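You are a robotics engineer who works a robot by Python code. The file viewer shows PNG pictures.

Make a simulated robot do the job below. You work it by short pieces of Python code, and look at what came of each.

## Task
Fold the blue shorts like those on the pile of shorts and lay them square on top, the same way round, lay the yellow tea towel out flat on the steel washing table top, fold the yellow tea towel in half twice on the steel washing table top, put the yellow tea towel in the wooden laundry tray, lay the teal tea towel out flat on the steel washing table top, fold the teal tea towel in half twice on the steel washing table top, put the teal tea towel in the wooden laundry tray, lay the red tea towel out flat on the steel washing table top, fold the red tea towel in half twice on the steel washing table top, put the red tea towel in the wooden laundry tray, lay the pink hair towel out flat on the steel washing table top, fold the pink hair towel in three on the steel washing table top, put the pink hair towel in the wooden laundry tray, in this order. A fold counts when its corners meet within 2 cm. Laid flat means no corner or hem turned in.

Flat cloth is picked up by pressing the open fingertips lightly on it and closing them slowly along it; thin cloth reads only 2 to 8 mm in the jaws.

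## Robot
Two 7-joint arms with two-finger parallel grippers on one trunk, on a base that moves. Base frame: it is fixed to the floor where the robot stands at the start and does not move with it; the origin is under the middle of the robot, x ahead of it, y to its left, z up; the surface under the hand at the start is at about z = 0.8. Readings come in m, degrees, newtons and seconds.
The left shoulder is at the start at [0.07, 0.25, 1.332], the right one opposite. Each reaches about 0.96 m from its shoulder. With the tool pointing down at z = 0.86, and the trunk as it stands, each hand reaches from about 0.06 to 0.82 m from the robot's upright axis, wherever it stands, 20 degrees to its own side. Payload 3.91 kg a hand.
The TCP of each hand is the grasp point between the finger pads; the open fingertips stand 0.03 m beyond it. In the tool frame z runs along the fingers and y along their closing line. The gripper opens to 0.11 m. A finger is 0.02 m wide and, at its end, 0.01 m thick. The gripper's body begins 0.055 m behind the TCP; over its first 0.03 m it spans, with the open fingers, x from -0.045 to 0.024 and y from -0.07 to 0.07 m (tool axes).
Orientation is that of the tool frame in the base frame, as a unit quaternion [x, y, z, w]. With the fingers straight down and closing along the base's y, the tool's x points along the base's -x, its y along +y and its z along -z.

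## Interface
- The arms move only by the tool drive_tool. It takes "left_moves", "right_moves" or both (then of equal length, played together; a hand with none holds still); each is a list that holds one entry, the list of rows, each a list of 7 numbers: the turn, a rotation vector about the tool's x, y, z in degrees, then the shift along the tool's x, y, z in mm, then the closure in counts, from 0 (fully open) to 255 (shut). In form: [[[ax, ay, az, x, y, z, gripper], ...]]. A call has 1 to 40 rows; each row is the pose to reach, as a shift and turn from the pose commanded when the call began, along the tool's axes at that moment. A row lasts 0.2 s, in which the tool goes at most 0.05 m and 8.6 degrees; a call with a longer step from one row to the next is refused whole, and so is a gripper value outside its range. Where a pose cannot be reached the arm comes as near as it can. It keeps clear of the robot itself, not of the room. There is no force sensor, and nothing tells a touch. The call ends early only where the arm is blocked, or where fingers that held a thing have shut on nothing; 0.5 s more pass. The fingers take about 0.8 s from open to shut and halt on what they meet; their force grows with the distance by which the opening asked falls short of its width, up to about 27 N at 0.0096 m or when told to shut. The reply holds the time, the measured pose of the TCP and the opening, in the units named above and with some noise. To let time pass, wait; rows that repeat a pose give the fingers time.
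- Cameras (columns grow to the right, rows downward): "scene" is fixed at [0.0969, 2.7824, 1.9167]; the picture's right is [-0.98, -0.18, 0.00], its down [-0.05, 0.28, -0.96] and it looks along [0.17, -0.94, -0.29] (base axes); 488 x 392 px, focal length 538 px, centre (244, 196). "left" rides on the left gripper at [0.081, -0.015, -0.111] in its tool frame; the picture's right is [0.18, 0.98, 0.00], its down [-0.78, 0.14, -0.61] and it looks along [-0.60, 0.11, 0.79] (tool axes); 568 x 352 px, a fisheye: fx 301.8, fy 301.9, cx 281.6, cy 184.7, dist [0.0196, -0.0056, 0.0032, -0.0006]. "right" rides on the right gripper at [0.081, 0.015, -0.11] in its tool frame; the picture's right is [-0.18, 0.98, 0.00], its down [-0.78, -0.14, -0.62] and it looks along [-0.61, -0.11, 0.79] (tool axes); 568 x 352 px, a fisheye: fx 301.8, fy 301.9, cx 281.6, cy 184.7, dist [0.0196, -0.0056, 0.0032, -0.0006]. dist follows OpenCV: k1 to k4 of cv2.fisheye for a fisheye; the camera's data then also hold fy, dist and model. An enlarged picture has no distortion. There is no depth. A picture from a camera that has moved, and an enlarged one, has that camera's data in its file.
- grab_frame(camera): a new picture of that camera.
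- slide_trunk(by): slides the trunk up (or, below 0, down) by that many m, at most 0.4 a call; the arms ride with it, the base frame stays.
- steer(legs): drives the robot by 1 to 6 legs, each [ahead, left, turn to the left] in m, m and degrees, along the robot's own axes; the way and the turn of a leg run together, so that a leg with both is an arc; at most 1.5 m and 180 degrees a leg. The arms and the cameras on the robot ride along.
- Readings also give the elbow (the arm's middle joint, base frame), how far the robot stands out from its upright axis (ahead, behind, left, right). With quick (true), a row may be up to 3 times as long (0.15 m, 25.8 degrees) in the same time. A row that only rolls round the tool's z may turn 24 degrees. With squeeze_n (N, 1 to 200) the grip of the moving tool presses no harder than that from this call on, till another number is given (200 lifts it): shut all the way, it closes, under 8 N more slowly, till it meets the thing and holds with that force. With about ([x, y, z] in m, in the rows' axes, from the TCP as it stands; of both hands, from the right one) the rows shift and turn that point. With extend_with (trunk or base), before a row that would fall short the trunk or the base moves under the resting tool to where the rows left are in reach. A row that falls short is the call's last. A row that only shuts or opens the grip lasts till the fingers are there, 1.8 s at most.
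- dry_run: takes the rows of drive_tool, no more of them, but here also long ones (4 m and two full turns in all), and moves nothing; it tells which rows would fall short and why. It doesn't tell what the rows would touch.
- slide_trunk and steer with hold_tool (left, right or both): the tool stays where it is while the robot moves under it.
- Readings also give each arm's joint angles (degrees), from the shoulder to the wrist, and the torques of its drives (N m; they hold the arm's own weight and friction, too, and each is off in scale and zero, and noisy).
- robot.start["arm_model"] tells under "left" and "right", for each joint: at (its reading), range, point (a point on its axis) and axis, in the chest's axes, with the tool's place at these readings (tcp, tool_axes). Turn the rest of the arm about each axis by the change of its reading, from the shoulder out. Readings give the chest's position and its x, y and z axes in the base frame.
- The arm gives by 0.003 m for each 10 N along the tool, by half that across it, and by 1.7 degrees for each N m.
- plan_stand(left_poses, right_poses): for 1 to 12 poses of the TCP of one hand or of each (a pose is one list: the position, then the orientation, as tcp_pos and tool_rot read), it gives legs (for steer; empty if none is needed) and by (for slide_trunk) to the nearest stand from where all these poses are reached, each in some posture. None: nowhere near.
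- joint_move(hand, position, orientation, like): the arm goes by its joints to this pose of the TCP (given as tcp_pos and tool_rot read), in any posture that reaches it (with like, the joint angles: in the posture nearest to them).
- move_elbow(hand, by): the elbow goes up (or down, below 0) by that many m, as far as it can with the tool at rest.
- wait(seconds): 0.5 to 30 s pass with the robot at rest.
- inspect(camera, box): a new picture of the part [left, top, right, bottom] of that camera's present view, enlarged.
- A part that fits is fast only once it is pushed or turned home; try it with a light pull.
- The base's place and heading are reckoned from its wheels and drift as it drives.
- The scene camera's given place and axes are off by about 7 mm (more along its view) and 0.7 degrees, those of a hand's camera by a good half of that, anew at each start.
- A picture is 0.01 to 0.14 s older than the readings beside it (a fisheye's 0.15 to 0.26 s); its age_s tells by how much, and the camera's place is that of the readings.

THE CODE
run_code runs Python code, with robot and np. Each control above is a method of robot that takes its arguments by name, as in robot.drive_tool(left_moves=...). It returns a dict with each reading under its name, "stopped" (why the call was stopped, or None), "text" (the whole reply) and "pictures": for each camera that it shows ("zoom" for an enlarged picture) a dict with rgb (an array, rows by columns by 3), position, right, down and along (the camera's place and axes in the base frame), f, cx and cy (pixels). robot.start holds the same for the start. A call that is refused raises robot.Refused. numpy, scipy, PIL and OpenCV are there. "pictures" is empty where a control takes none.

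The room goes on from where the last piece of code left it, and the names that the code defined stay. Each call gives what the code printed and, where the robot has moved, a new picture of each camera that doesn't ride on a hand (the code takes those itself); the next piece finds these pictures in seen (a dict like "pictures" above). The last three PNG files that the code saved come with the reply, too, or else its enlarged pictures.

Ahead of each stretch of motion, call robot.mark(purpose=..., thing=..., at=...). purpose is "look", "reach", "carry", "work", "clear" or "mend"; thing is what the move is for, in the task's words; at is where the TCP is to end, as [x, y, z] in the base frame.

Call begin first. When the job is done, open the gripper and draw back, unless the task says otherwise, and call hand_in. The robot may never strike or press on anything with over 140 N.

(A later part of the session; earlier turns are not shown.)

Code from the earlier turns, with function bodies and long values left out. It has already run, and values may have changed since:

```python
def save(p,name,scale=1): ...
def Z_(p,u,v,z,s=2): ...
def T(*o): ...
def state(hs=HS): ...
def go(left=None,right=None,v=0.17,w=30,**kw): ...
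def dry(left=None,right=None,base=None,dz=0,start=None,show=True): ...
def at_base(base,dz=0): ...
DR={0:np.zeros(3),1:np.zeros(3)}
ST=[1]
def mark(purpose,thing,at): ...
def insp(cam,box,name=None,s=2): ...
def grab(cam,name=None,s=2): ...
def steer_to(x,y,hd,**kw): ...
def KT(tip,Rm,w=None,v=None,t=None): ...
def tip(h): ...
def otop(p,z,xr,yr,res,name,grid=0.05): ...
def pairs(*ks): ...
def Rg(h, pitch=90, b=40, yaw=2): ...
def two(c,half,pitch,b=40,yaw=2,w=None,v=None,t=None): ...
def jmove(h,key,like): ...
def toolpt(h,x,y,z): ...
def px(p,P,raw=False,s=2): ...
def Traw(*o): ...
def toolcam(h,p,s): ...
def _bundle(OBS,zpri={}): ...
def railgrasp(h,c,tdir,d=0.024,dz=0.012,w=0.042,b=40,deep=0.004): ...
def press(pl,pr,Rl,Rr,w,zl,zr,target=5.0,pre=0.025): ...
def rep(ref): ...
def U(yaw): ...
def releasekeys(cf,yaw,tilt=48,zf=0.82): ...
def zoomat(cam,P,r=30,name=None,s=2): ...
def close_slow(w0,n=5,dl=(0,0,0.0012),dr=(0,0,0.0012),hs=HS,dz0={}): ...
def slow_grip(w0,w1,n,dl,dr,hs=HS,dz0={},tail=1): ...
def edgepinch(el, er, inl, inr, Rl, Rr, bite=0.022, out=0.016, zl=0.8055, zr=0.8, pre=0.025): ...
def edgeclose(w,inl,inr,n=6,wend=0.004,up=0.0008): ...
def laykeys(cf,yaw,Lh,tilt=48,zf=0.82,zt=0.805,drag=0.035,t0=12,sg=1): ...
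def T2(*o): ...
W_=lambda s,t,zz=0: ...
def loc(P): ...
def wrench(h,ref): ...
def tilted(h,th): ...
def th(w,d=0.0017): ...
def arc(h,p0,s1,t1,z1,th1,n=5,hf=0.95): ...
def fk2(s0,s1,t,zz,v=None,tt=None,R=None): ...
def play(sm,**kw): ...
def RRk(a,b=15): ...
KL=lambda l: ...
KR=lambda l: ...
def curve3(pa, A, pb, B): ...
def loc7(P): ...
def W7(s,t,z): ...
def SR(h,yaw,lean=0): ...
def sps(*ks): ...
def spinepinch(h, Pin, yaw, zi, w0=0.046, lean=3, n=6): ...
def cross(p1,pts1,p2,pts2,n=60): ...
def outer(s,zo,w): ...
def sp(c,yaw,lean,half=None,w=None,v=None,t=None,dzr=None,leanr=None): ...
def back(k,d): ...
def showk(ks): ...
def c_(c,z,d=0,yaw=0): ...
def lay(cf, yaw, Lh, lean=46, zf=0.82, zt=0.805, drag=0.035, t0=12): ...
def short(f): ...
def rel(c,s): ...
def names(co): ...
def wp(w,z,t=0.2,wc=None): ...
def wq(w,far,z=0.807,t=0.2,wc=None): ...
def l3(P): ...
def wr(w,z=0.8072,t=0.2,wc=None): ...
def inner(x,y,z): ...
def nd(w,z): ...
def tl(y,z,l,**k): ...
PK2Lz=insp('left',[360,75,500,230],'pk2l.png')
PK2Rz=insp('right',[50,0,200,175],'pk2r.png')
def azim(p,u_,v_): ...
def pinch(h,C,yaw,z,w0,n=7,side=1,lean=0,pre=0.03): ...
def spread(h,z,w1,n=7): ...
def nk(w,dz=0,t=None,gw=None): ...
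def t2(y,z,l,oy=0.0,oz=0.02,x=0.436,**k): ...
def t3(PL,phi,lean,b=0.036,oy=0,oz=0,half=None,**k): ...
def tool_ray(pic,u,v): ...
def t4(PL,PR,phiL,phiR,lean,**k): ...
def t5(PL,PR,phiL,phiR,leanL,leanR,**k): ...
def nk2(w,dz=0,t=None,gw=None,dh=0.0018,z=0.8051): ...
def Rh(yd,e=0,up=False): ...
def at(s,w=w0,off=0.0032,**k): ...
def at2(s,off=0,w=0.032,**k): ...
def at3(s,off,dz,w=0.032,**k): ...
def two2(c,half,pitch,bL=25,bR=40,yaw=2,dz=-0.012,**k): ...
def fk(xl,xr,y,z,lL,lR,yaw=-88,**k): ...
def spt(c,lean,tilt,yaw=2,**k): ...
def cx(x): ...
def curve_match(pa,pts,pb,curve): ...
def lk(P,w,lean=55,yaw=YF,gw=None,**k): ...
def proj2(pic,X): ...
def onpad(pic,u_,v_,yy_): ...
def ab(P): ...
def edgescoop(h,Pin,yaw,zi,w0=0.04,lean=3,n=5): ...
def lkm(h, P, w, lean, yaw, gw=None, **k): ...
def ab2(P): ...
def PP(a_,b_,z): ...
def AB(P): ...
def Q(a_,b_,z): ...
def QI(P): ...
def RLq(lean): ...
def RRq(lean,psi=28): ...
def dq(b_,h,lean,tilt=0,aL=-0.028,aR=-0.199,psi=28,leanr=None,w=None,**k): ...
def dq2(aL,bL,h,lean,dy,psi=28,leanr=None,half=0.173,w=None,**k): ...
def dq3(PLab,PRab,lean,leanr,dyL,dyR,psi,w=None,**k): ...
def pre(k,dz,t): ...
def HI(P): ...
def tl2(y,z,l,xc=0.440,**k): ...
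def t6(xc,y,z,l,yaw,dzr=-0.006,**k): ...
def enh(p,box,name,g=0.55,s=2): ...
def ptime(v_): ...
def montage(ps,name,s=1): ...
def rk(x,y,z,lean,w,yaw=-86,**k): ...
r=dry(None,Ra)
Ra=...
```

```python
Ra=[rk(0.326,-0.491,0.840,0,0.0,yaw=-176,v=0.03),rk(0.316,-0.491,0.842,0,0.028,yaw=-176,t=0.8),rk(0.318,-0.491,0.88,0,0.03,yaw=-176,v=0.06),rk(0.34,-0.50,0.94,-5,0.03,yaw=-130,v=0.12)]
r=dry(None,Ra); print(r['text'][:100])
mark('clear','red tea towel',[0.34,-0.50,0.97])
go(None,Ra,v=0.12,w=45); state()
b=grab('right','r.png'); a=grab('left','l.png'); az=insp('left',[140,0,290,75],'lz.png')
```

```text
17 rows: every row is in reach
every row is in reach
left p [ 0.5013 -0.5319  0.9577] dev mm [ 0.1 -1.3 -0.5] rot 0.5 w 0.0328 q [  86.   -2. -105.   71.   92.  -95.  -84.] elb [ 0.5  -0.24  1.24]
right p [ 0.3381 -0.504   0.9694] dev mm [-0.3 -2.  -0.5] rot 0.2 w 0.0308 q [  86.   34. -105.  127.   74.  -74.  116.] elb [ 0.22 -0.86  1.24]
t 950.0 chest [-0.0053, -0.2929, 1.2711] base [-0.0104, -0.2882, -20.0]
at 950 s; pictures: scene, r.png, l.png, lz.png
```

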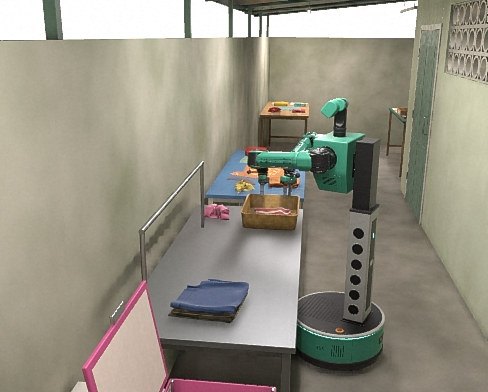

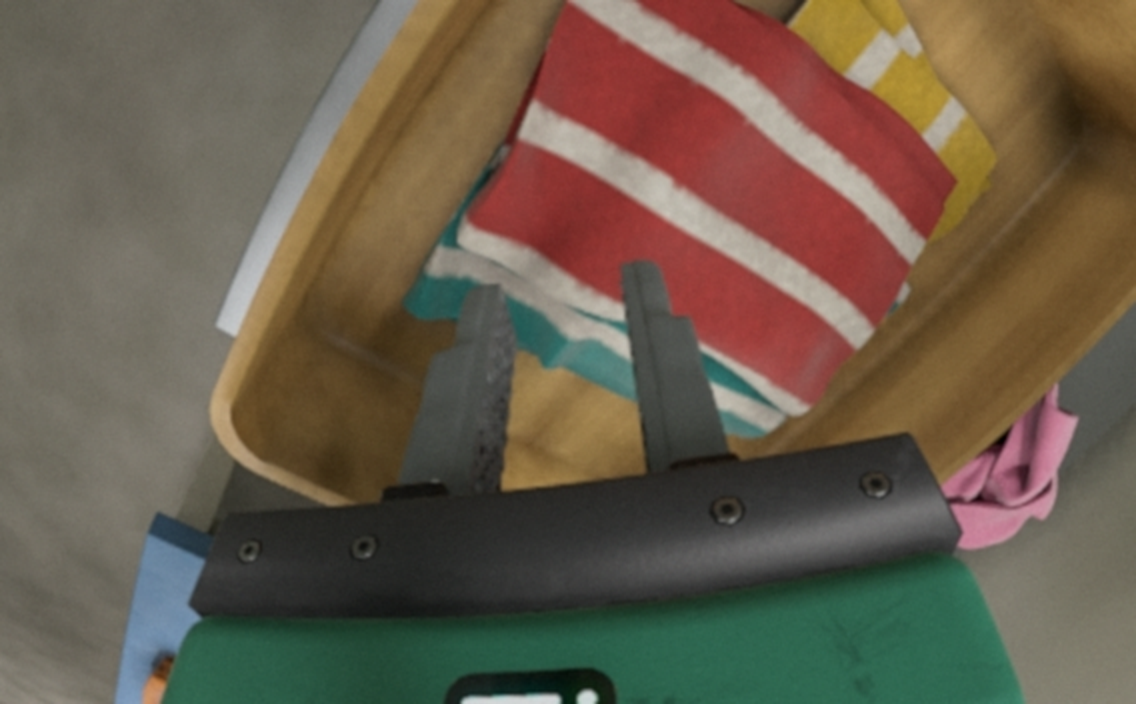

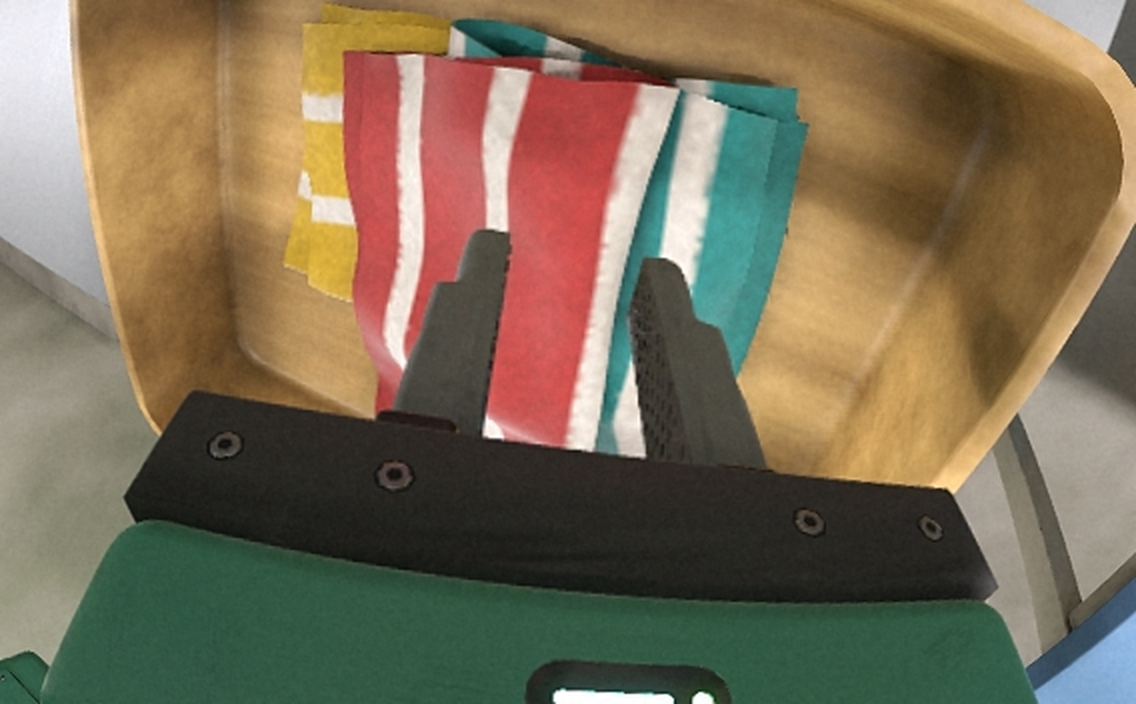

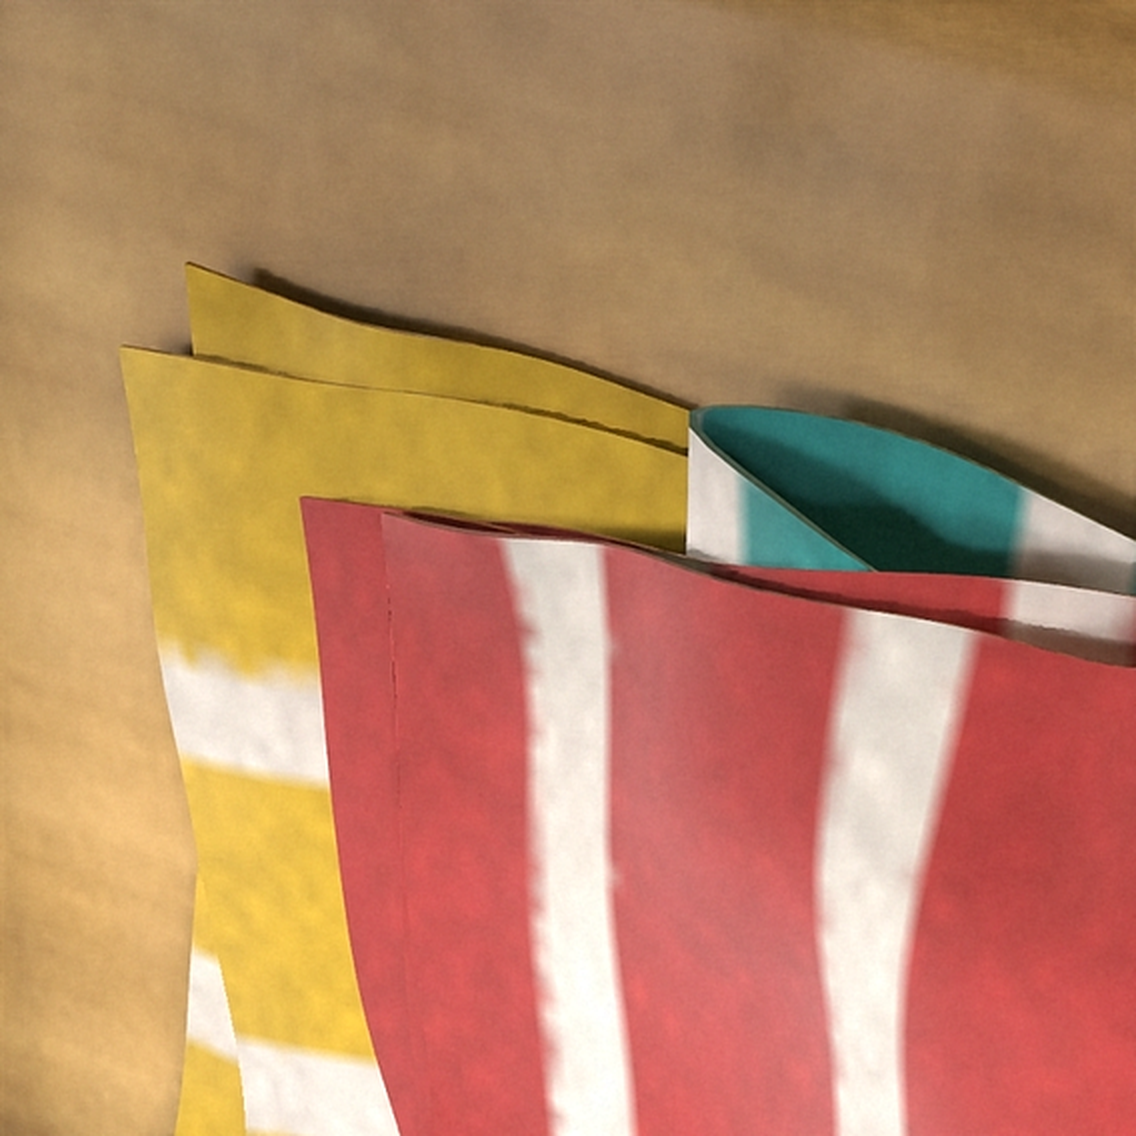

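```python
print('L3',Z_(az,302,497,0.8235),'L1',Z_(az,382,513,0.828))
save(PK2Lz,'m1.png',2); save(PK2Rz,'m2.png',2); cs=insp('scene',[195,195,240,228],'s.png')
```

```text
L3 [ 0.5123 -0.3596  0.8235] L1 [ 0.5151 -0.3756  0.828 ]
at 950 s; pictures: m1.png, m2.png, s.png
```

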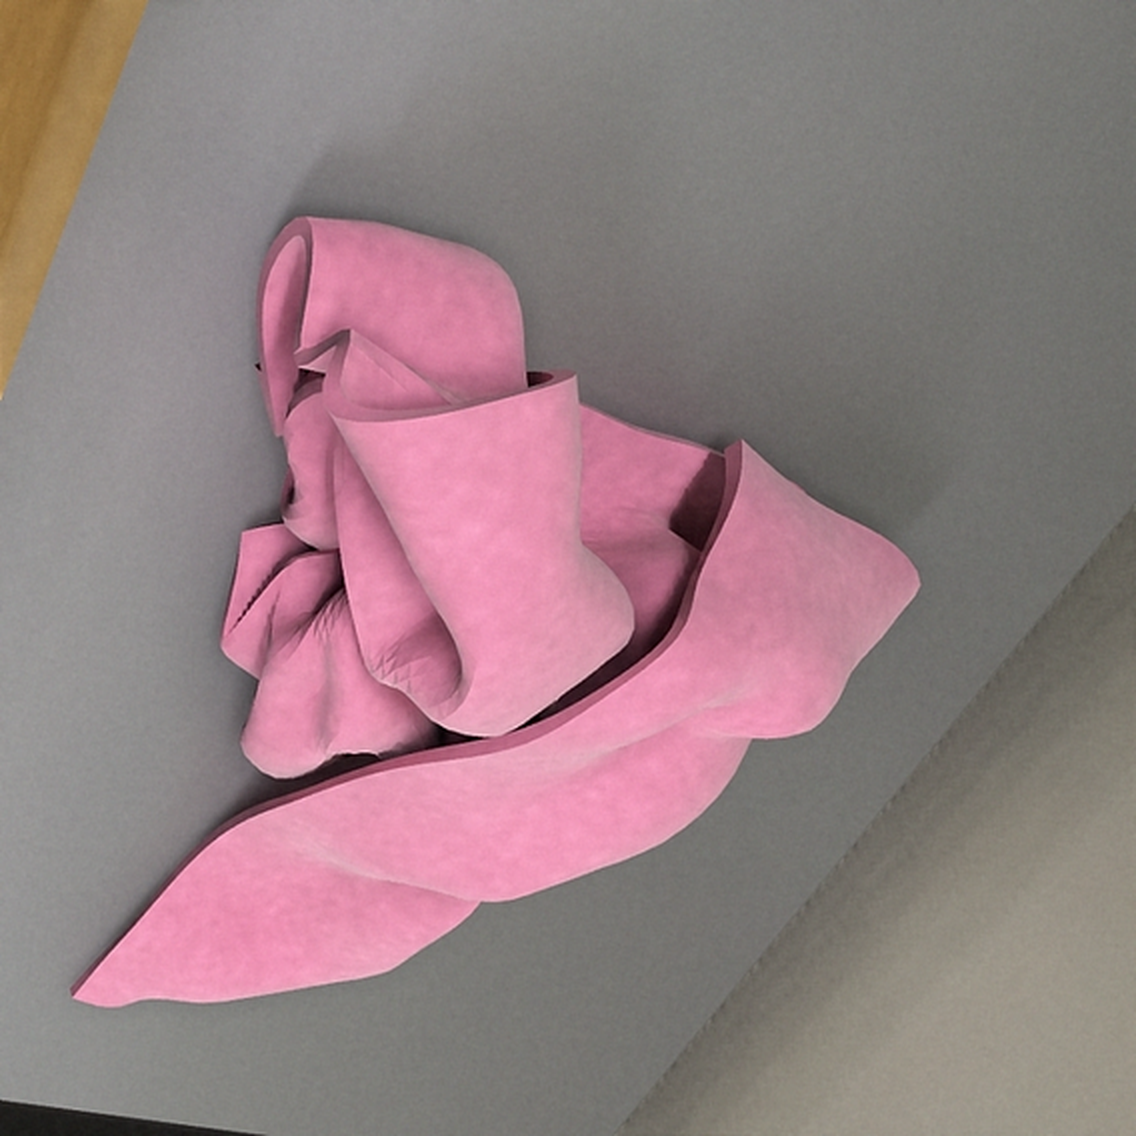

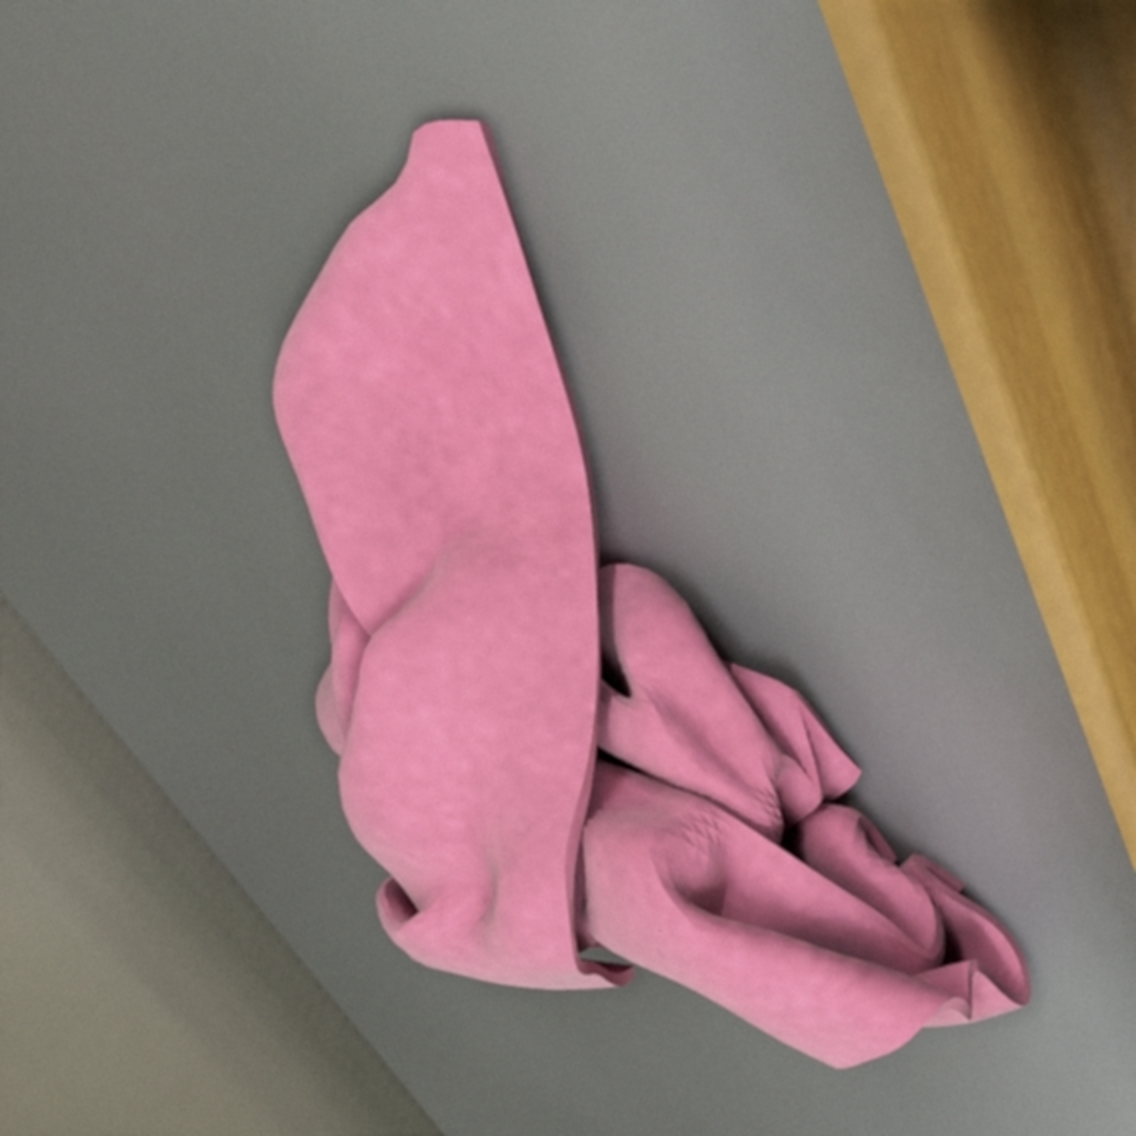

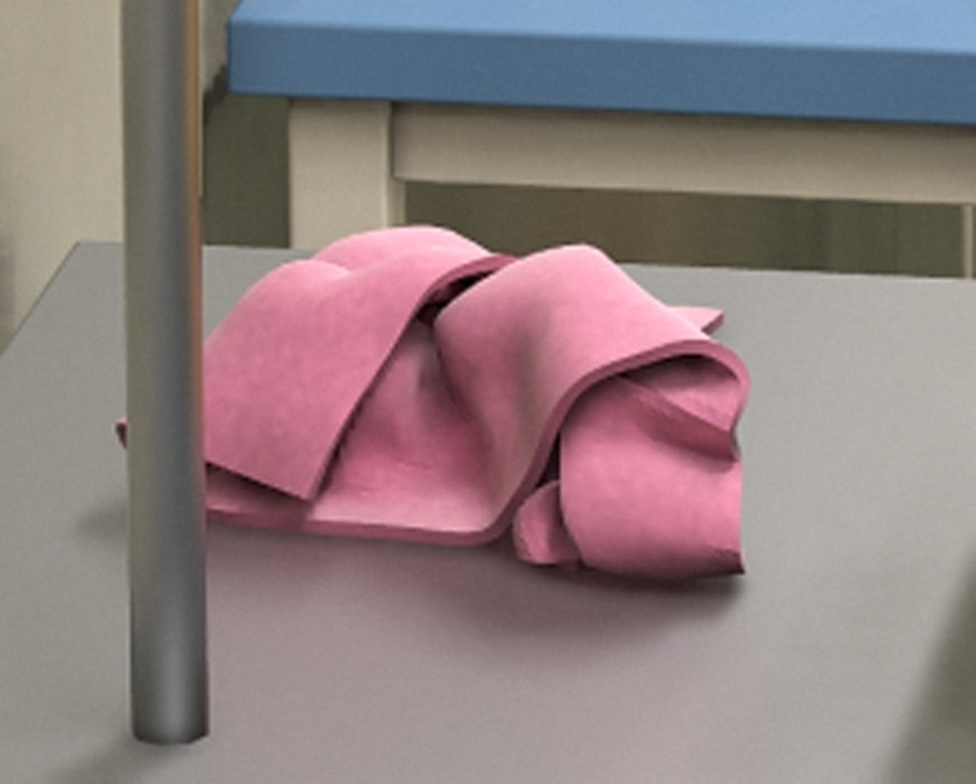

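```python
print(ST, PK2Lz['st'], DR[ST[0]])
print('P1',T((PK2Lz,74,996),(PK2Rz,481,122)))
print('P2',T((PK2Lz,742,441),(PK2Rz,618,985)),T((PK2Lz,742,441),(cs,312,499)))
hem=curve_match(PK2Lz,[(150,915),(235,825),(330,785),(440,755),(550,728),(620,690),(680,635),(712,560),(730,500)],PK2Rz,[(481,122),(530,280),(575,430),(592,530),(597,680),(592,780),(572,860),(566,910),(578,965),(618,985)])
pts=[T((PK2Lz,74,996),(PK2Rz,481,122))[0]]+hem+[T((PK2Lz,742,441),(PK2Rz,618,985))[0]]
print(sum(np.linalg.norm(pts[i+1]-pts[i]) for i in range(len(pts)-1)))
otop(PK2Rz,0.815,(0.6,0.98),(-0.68,-0.28),0.0004,'o1.png'); otop(PK2Lz,0.815,(0.6,0.98),(-0.68,-0.28),0.0004,'o2.png')
```

```text
[10] 6 [-0.0126  0.0055  0.0078]
P1 (array([ 0.7388, -0.6081,  0.8158]), [0.0007, 0.0007])
P2 (array([ 0.8241, -0.3867,  0.8238]), [0.0035, 0.0035]) (array([ 0.8251, -0.3881,  0.8169]), [0.0002, 0.0002])
(150, 915) [ 0.7496 -0.5732  0.8118] [0.0, 0.0] [536. 300.]
(235, 825) [ 0.7608 -0.5356  0.8097] [0.0, 0.0] [581. 465.]
(330, 785) [ 0.7631 -0.5001  0.8349] [0.0002, 0.0002] [595. 623.]
(440, 755) [ 0.7665 -0.4687  0.8622] [0.0001, 0.0001] [593. 768.]
(550, 728) [ 0.7772 -0.4474  0.8766] [0.0001, 0.0001] [571. 865.]
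(620, 690) [ 0.7667 -0.4223  0.9003] [0.0, 0.0] [609. 980.]
(680, 635) [ 0.7945 -0.4181  0.874 ] [0.0, 0.0] [577. 960.]
(712, 560) [ 0.8226 -0.4131  0.836 ] [0.0, 0.0] [570. 928.]
(730, 500) [ 0.8472 -0.4093  0.8002] [0.0, 0.0] [567. 899.]
0.394939967339948
at 950 s; pictures: o1.png, o2.png
```

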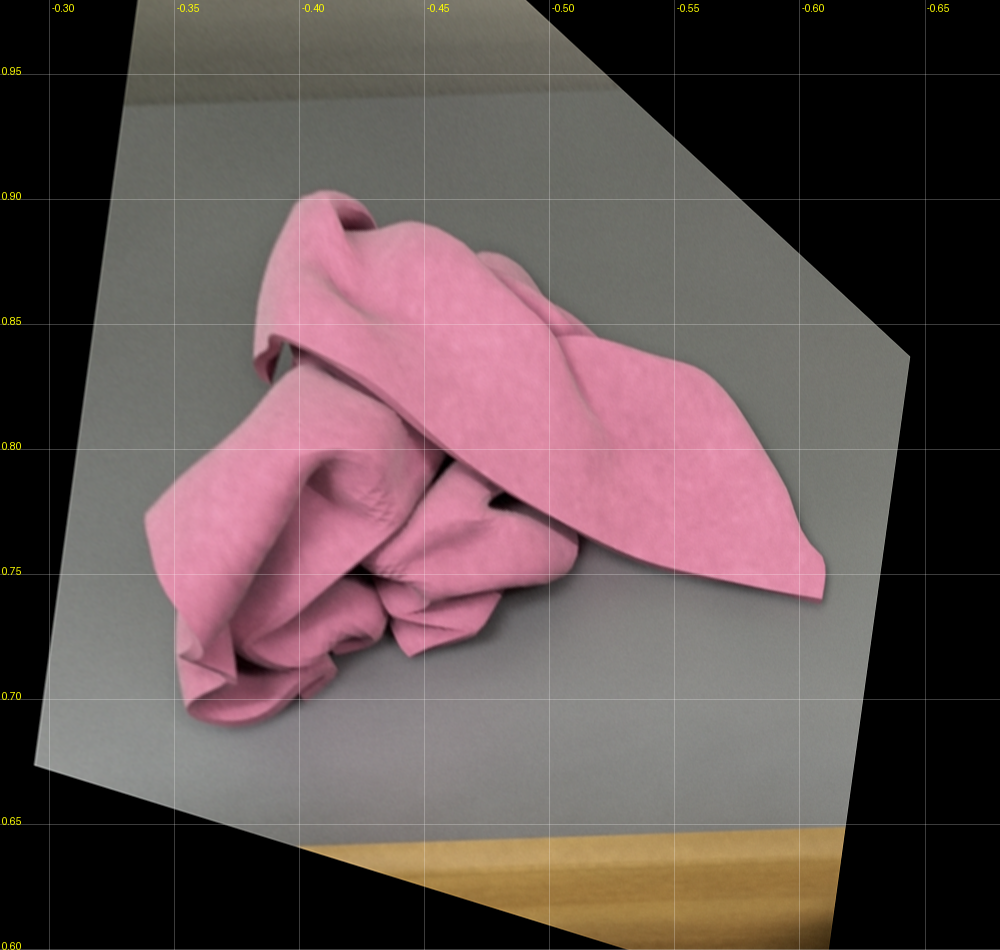

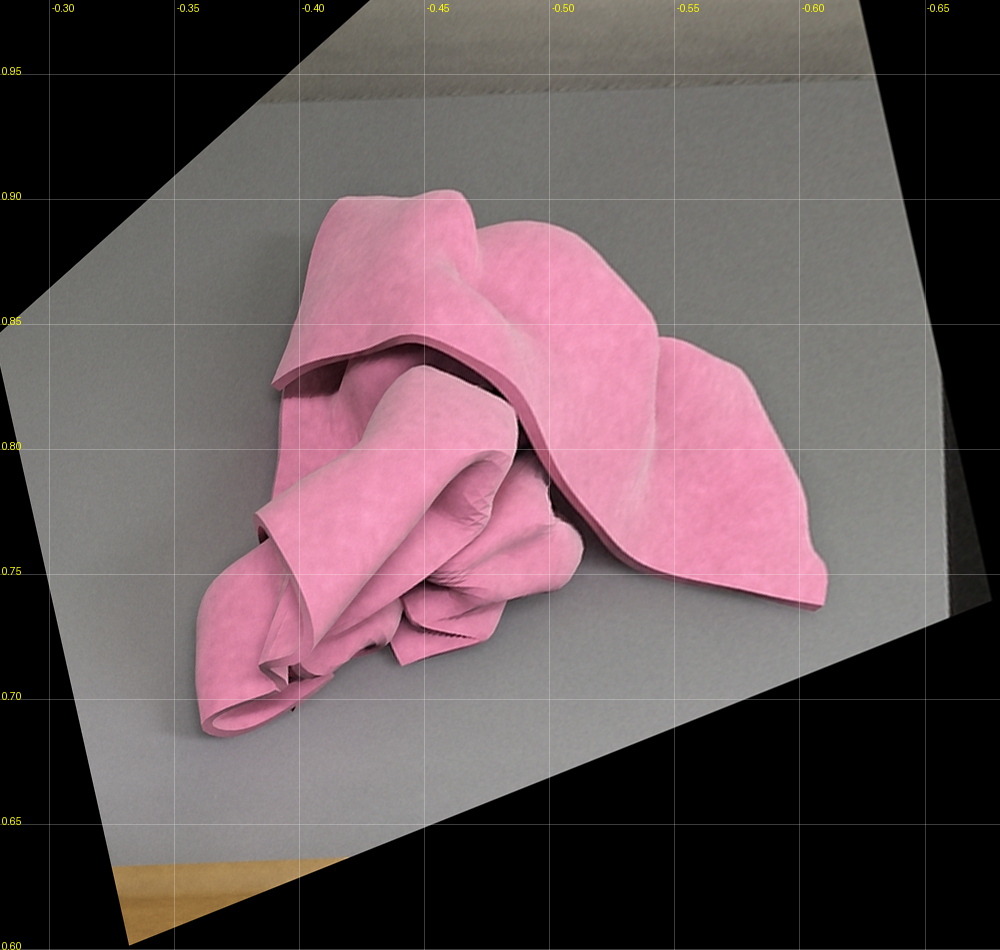

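```python
print(np.round(Rg('right',0,40),2)); print(np.round(Rg('left',0,40),2)); print(np.round(Rg('right',38,35),2))
print(np.round(SR('right',70,0),2)); print(np.round(SR('right',-110,0),2))
cs=insp('scene',[130,250,400,392],'s.png')
enh(PK2Rz,(230,80,630,480),'e1.png',g=1.0); enh(PK2Lz,(40,760,440,1060),'e2.png',g=1.0)
```

```text
[[-1.   -0.03 -0.02]
 [-0.03  0.77  0.64]
 [-0.    0.64 -0.77]]
[[-1.   -0.03  0.02]
 [-0.03  0.77 -0.64]
 [-0.   -0.64 -0.77]]
[[-0.79 -0.38  0.48]
 [-0.03  0.81  0.59]
 [-0.62  0.45 -0.65]]
[[ 0.94 -0.34  0.  ]
 [-0.34 -0.94  0.  ]
 [ 0.    0.   -1.  ]]
[[-0.94  0.34  0.  ]
 [ 0.34  0.94  0.  ]
 [ 0.    0.   -1.  ]]
at 950 s; pictures: s.png, e1.png, e2.png
```

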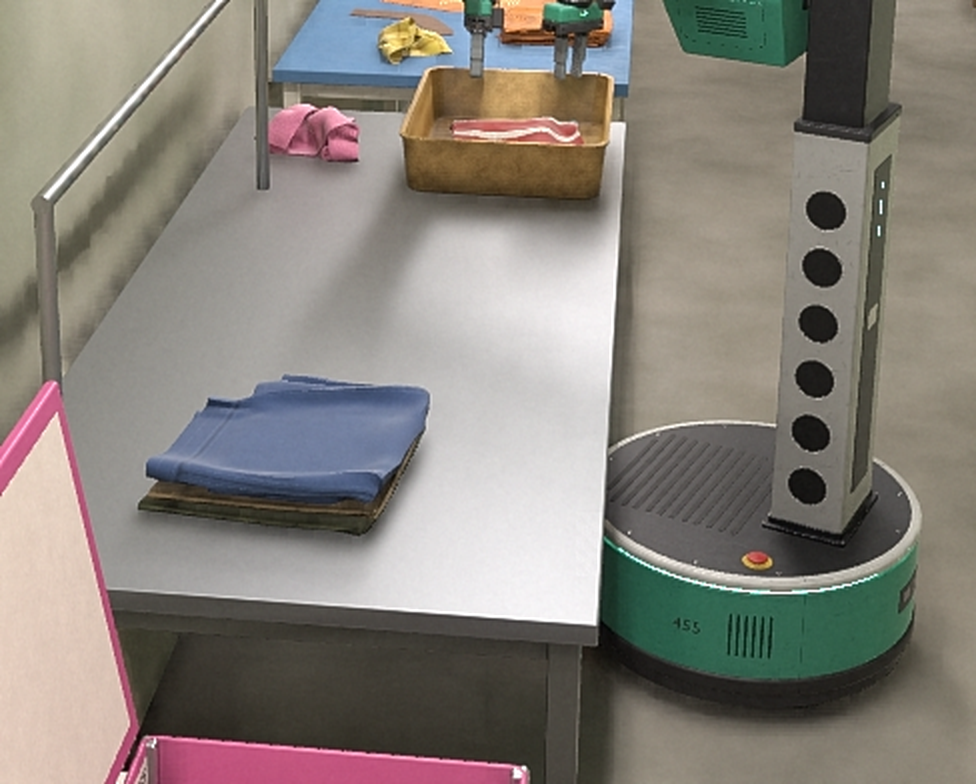

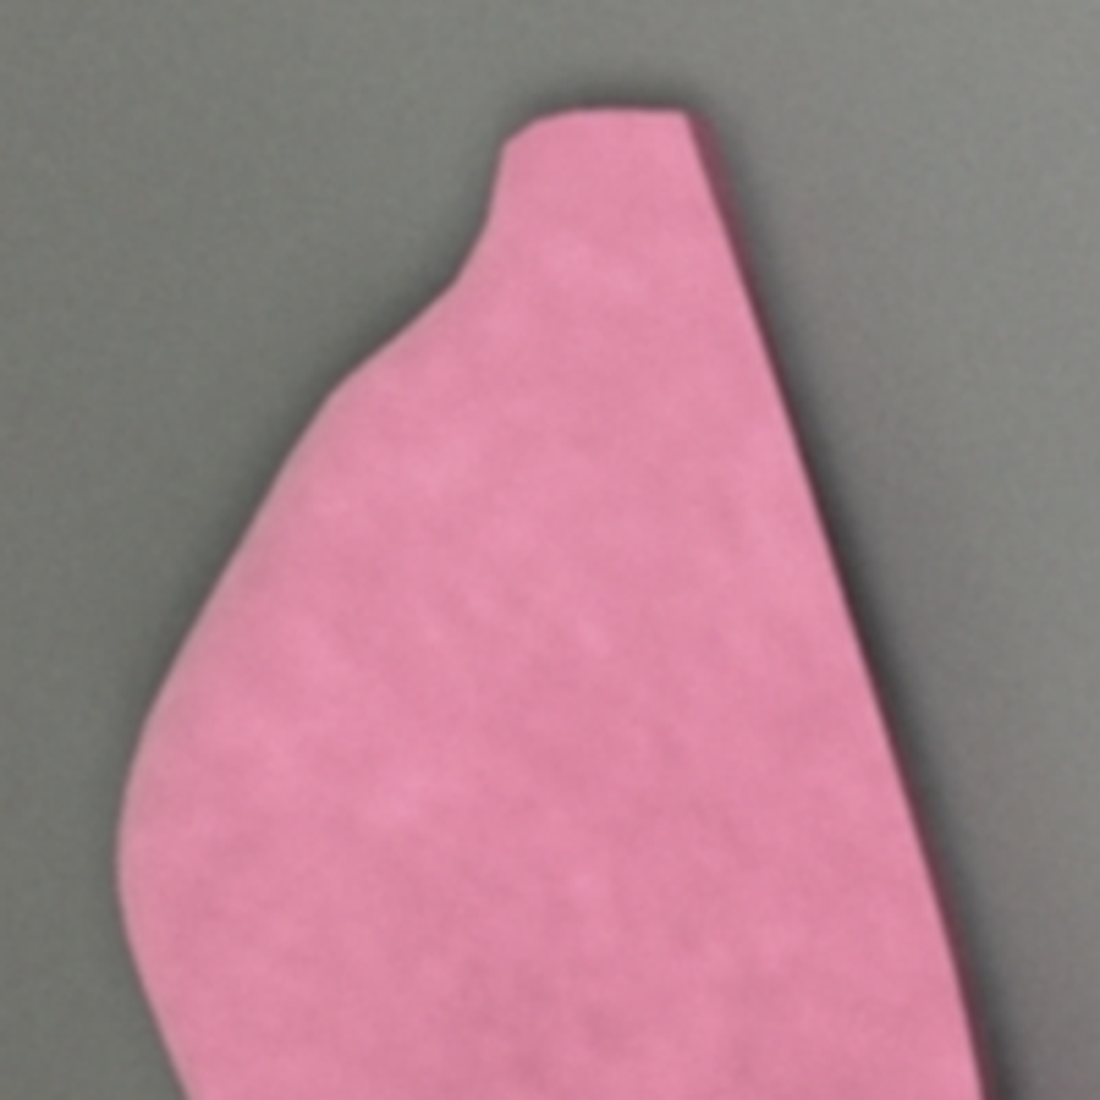

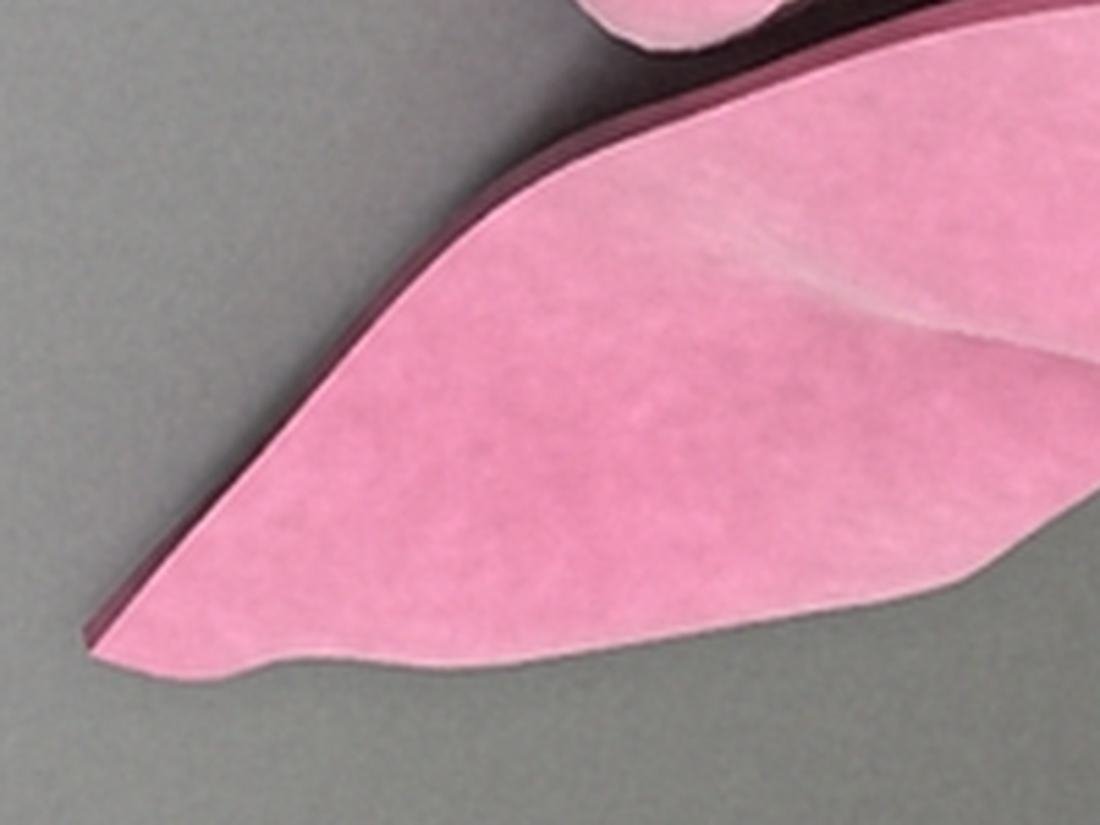

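```python
B1=(-0.010,-0.288,7)
st=at_base(B1); print({h:np.round(st[h][0],3) for h in st})
Rp=SR('right',-112,0)
Ra=[KT([0.55,-0.47,1.0],SR('right',-108,0),w=0.042),KT([0.72,-0.58,0.97],Rp,w=0.042),KT([0.750,-0.592,0.89],Rp,w=0.042),KT([0.750,-0.592,0.80],Rp,w=0.042)]
La=[KT([0.52,-0.20,1.0],st['left'][1],w=0.05),KT([0.45,-0.10,1.08],Rh(-35,-45),w=0.06),KT([0.40,-0.08,1.14],Rh(-35,-15),w=0.06),KT([0.40,-0.08,1.14],Rh(-35,-15),w=0.06)]
print(np.round(st['left'][1],2)); print(np.round(Rh(-35,-45),2)); print(np.round(Rh(-35,-45,True),2))
r=dry(La,Ra,base=B1,start=st)
La=[KT([0.52,-0.20,1.0],st['left'][1],w=0.05),KT([0.45,-0.10,1.08],Rh(-35,-45,True),w=0.06),KT([0.40,-0.08,1.14],Rh(-35,-15,True),w=0.06),KT([0.40,-0.08,1.14],Rh(-35,-15,True),w=0.06)]
r=dry(La,Ra,base=B1,start=st)
print(robot.start['arm_model']['left'].keys() if isinstance(robot.start['arm_model']['left'],dict) else '')
print(robot.start['arm_model']['left'])
```

```text
{'left': array([ 0.556, -0.272,  0.958]), 'right': array([ 0.398, -0.32 ,  0.97 ])}
[[ 0.86  0.48 -0.18]
 [ 0.52 -0.81  0.29]
 [-0.   -0.34 -0.94]]
[[-0.58  0.57  0.58]
 [ 0.41  0.82 -0.41]
 [-0.71  0.   -0.71]]
[[ 0.58 -0.57  0.58]
 [-0.41 -0.82 -0.41]
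 [ 0.71  0.   -0.71]]
36 rows: left hand would fall short: row 30, 31, 32, 33, 34, 35, 36 (row 30: joint 4 at its end (1 is at the shoulder); short by 0.006 m and 2.0 degrees; the last pose is in reach with the trunk moved by 0.1 m; with extend_with the robot looks for a place from which the rows are in reach)
29 rows: left hand would fall short: row 23, 24, 25, 26, 27, 28, 29 (row 23: joint 4 at its end (1 is at the shoulder); short by 0.008 m and 2.0 degrees; the last pose is in reach with the trunk moved by 0.1 m; with extend_with the robot looks for a place from which the rows are in reach)
dict_keys(['at', 'range', 'point', 'axis', 'slides', 'tcp', 'tool_axes'])
{'at': [137.99, 47.93, -97.41, 121.77, 131.84, -97.38, 74.73], 'range': [[-66.0, 170.0], [-23.0, 147.0], [-147.0, 147.0], [2.0, 144.0], [-164.0, 164.0], [-115.0, 115.0], [-172.0, 172.0]], 'point': [[0.0655, 0.1739, 0.0006], [0.0655, 0.2495, 0.0006], [0.1191, 0.3386, 0.0606], [0.256, 0.5331, 0.2097], [0.301, 0.4256, 0.2385], [0.3674, 0.1851, 0.2712], [0.3679, 0.1851, 0.2162]], 'axis': [[0.0, -1.0, -0.0003], [-0.7452, -0.0002, 0.6668], [-0.4468, -0.7421, -0.4996], [0.6752, 0.0866, -0.7325], [-0.2638, 0.9558, -0.1301], [-0.9636, -0.2672, -0.0092], [-0.0093, -0.0008, 1.0]], 'slides': [False, False, False, False, False, False, False], 'tcp': [0.3691, 0.1852, 0.0812], 'tool_axes': [[-0.9999, -0.004, -0.0094], [-0.004, 1.0, 0.0008], [0.0093, 0.0008, -1.0]]}
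at 950 s; pictures: scene
```

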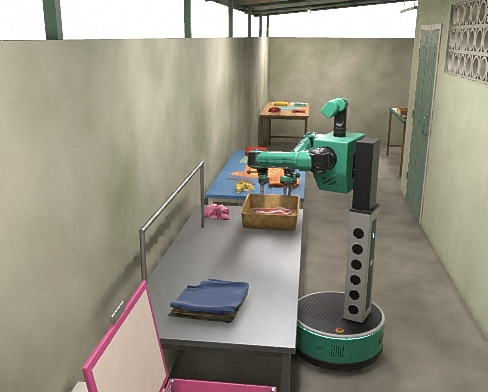

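```python
Rp=SR('right',68,0)
Ra=[KT([0.50,-0.42,1.0],SR('right',-50,0),w=0.042),KT([0.63,-0.52,1.0],SR('right',10,0),w=0.042),KT([0.73,-0.585,0.96],SR('right',60,0),w=0.042),KT([0.750,-0.592,0.89],Rp,w=0.042)]
La=[KT([0.54,-0.20,1.0],SR('left',-25,0),w=0.05),KT([0.52,-0.12,1.06],SR('left',15,10),w=0.06),KT([0.50,-0.05,1.12],Rh(-25,-50),w=0.06),KT([0.49,-0.03,1.15],Rh(-38,-20),w=0.06)]
r=dry(La,Ra,base=B1,start=st)
r2=dry(None,Ra+[KT([0.750,-0.592,0.80],Rp,w=0.042)],base=B1,start=st)
print(np.round(SR('left',15,10),2),np.round(Rh(-25,-50),2))
```

```text
35 rows: every row is in reach
33 rows: every row is in reach
[[-0.26  0.95  0.17]
 [ 0.97  0.25  0.04]
 [ 0.    0.17 -0.98]] [[-0.69  0.42  0.58]
 [ 0.32  0.91 -0.27]
 [-0.64  0.   -0.77]]
at 950 s; pictures: scene
```

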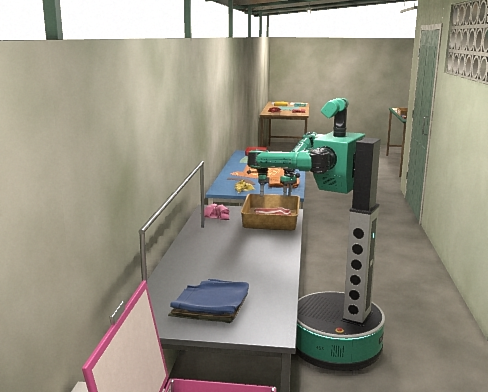

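```python
mark('reach','pink hair towel',[0.750,-0.592,0.92])
steer_to(*B1); state()
r=dry(La,Ra)
if 'every row' in r['text']:
    go(La,Ra,v=0.17,w=40); state()
    b=grab('right','r.png'); otop(b,0.812,(0.66,0.92),(-0.68,-0.42),0.00025,'o1.png',grid=0.02)
```

```text
left p [ 0.5644 -0.2755  0.9573] dev mm [0. 0. 0.] rot 0.0 w 0.0328 q [  86.   -2. -105.   71.   92.  -95.  -84.] elb [ 0.44 -0.02  1.24]
right p [ 0.4067 -0.3239  0.9691] dev mm [0. 0. 0.] rot 0.0 w 0.0308 q [  86.   35. -105.  127.   74.  -74.  116.] elb [ 0.46 -0.7   1.24]
t 952.0 chest [0.0048, -0.2922, 1.2713] base [0.0008, -0.2883, 6.6]
35 rows: every row is in reach
left p [ 0.467  -0.0112  1.16  ] dev mm [-0.8  1.5 -0.3] rot 0.4 w 0.0589 q [ 76.  80. -84. 136.  49. -20.  36.] elb [0.08 0.36 1.25]
right p [ 0.7502 -0.5915  0.9213] dev mm [0.2 0.5 1.3] rot 0.3 w 0.041 q [  83.   42. -103.   63.   94.  -72. -130.] elb [ 0.43 -0.75  1.23]
t 958.3 chest [0.0035, -0.2912, 1.271] base [0.0007, -0.2883, 6.6]
at 958 s; pictures: scene, r.png, o1.png
```

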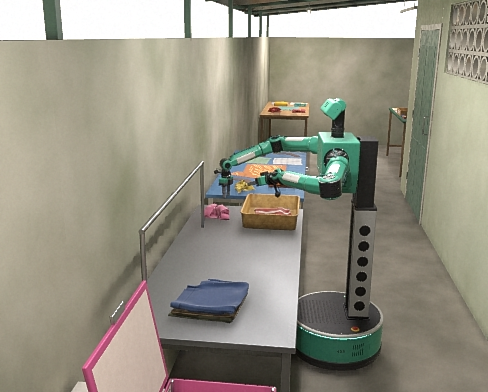

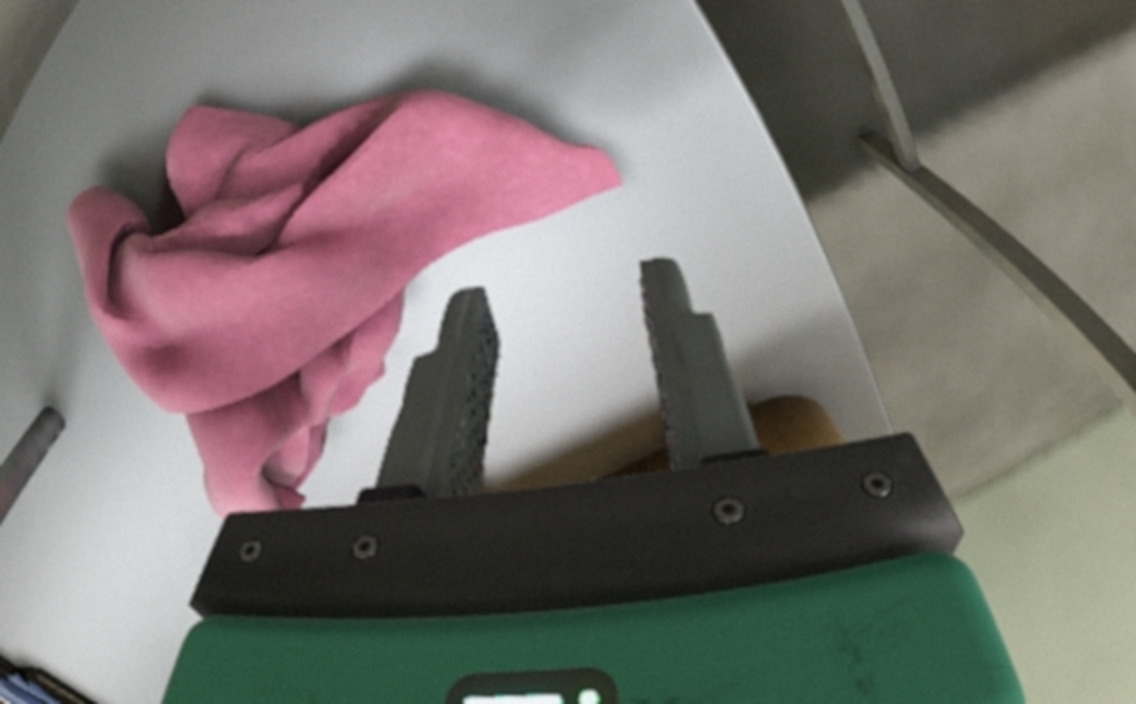

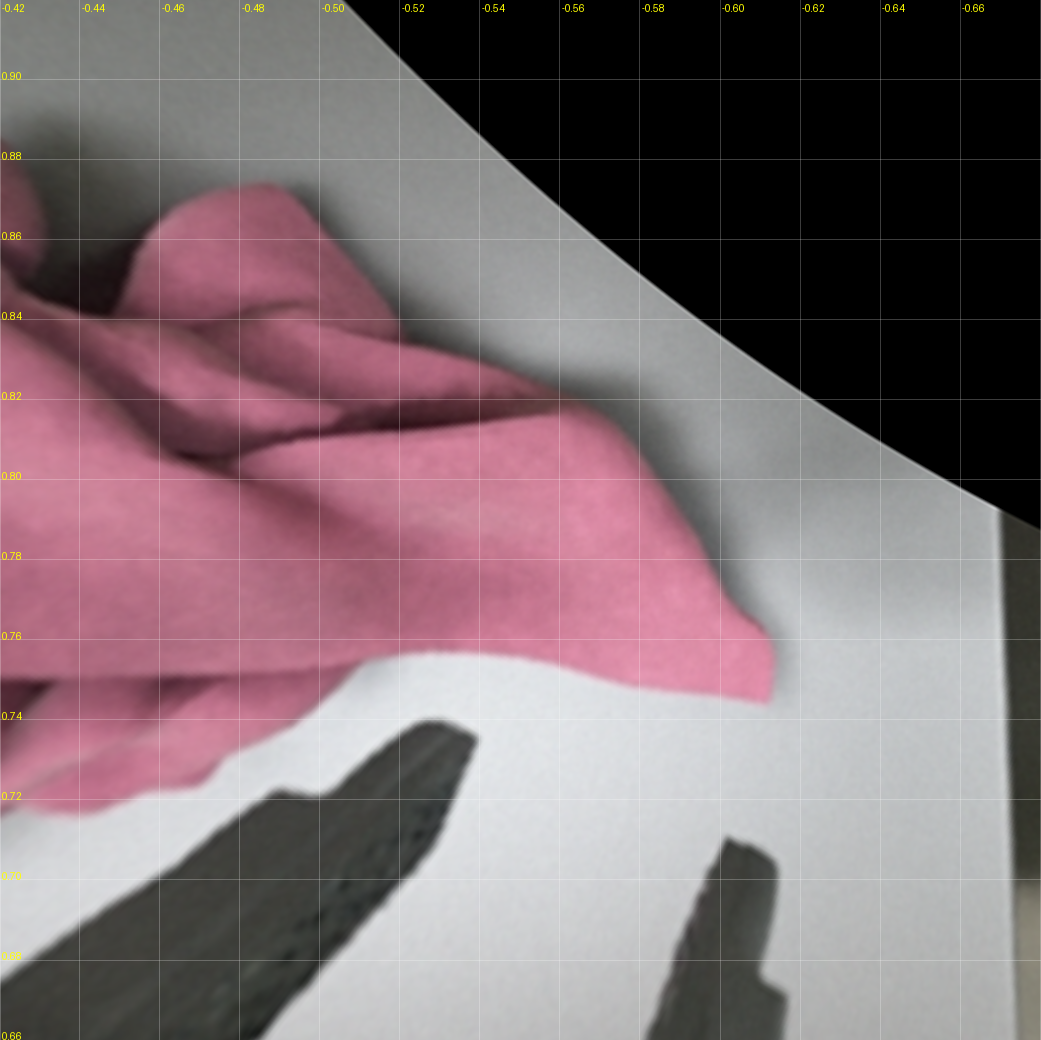

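```python
bz=insp('right',[250,40,350,120],'rz.png')
Cp=np.array([0.7535,-0.599]); yawp=70
dn,cl=pinch('right',Cp,yawp,0.800,0.048,n=8,side=1)
r=dry(None,dn+cl)
mark('reach','pink hair towel',[0.7535,-0.599,0.83])
go(None,dn,v=0.09); state()
b=grab('right','r.png'); bz2=insp('right',[200,80,380,220],'rz2.png')
```

```text
16 rows: every row is in reach
left p [ 0.4664 -0.011   1.1604] dev mm [-1.4  1.7  0.1] rot 0.3 w 0.0589 q [ 76.  80. -84. 136.  49. -20.  36.] elb [0.08 0.36 1.25]
right p [ 0.7539 -0.5981  0.8358] dev mm [0.4 0.9 5.8] rot 0.6 w 0.0484 q [  75.   37. -103.   53.   94.  -65. -137.] elb [ 0.44 -0.72  1.18]
t 960.2 chest [0.0024, -0.2906, 1.2702] base [0.0008, -0.2883, 6.6]
at 960 s; pictures: scene, rz.png, r.png, rz2.png
```

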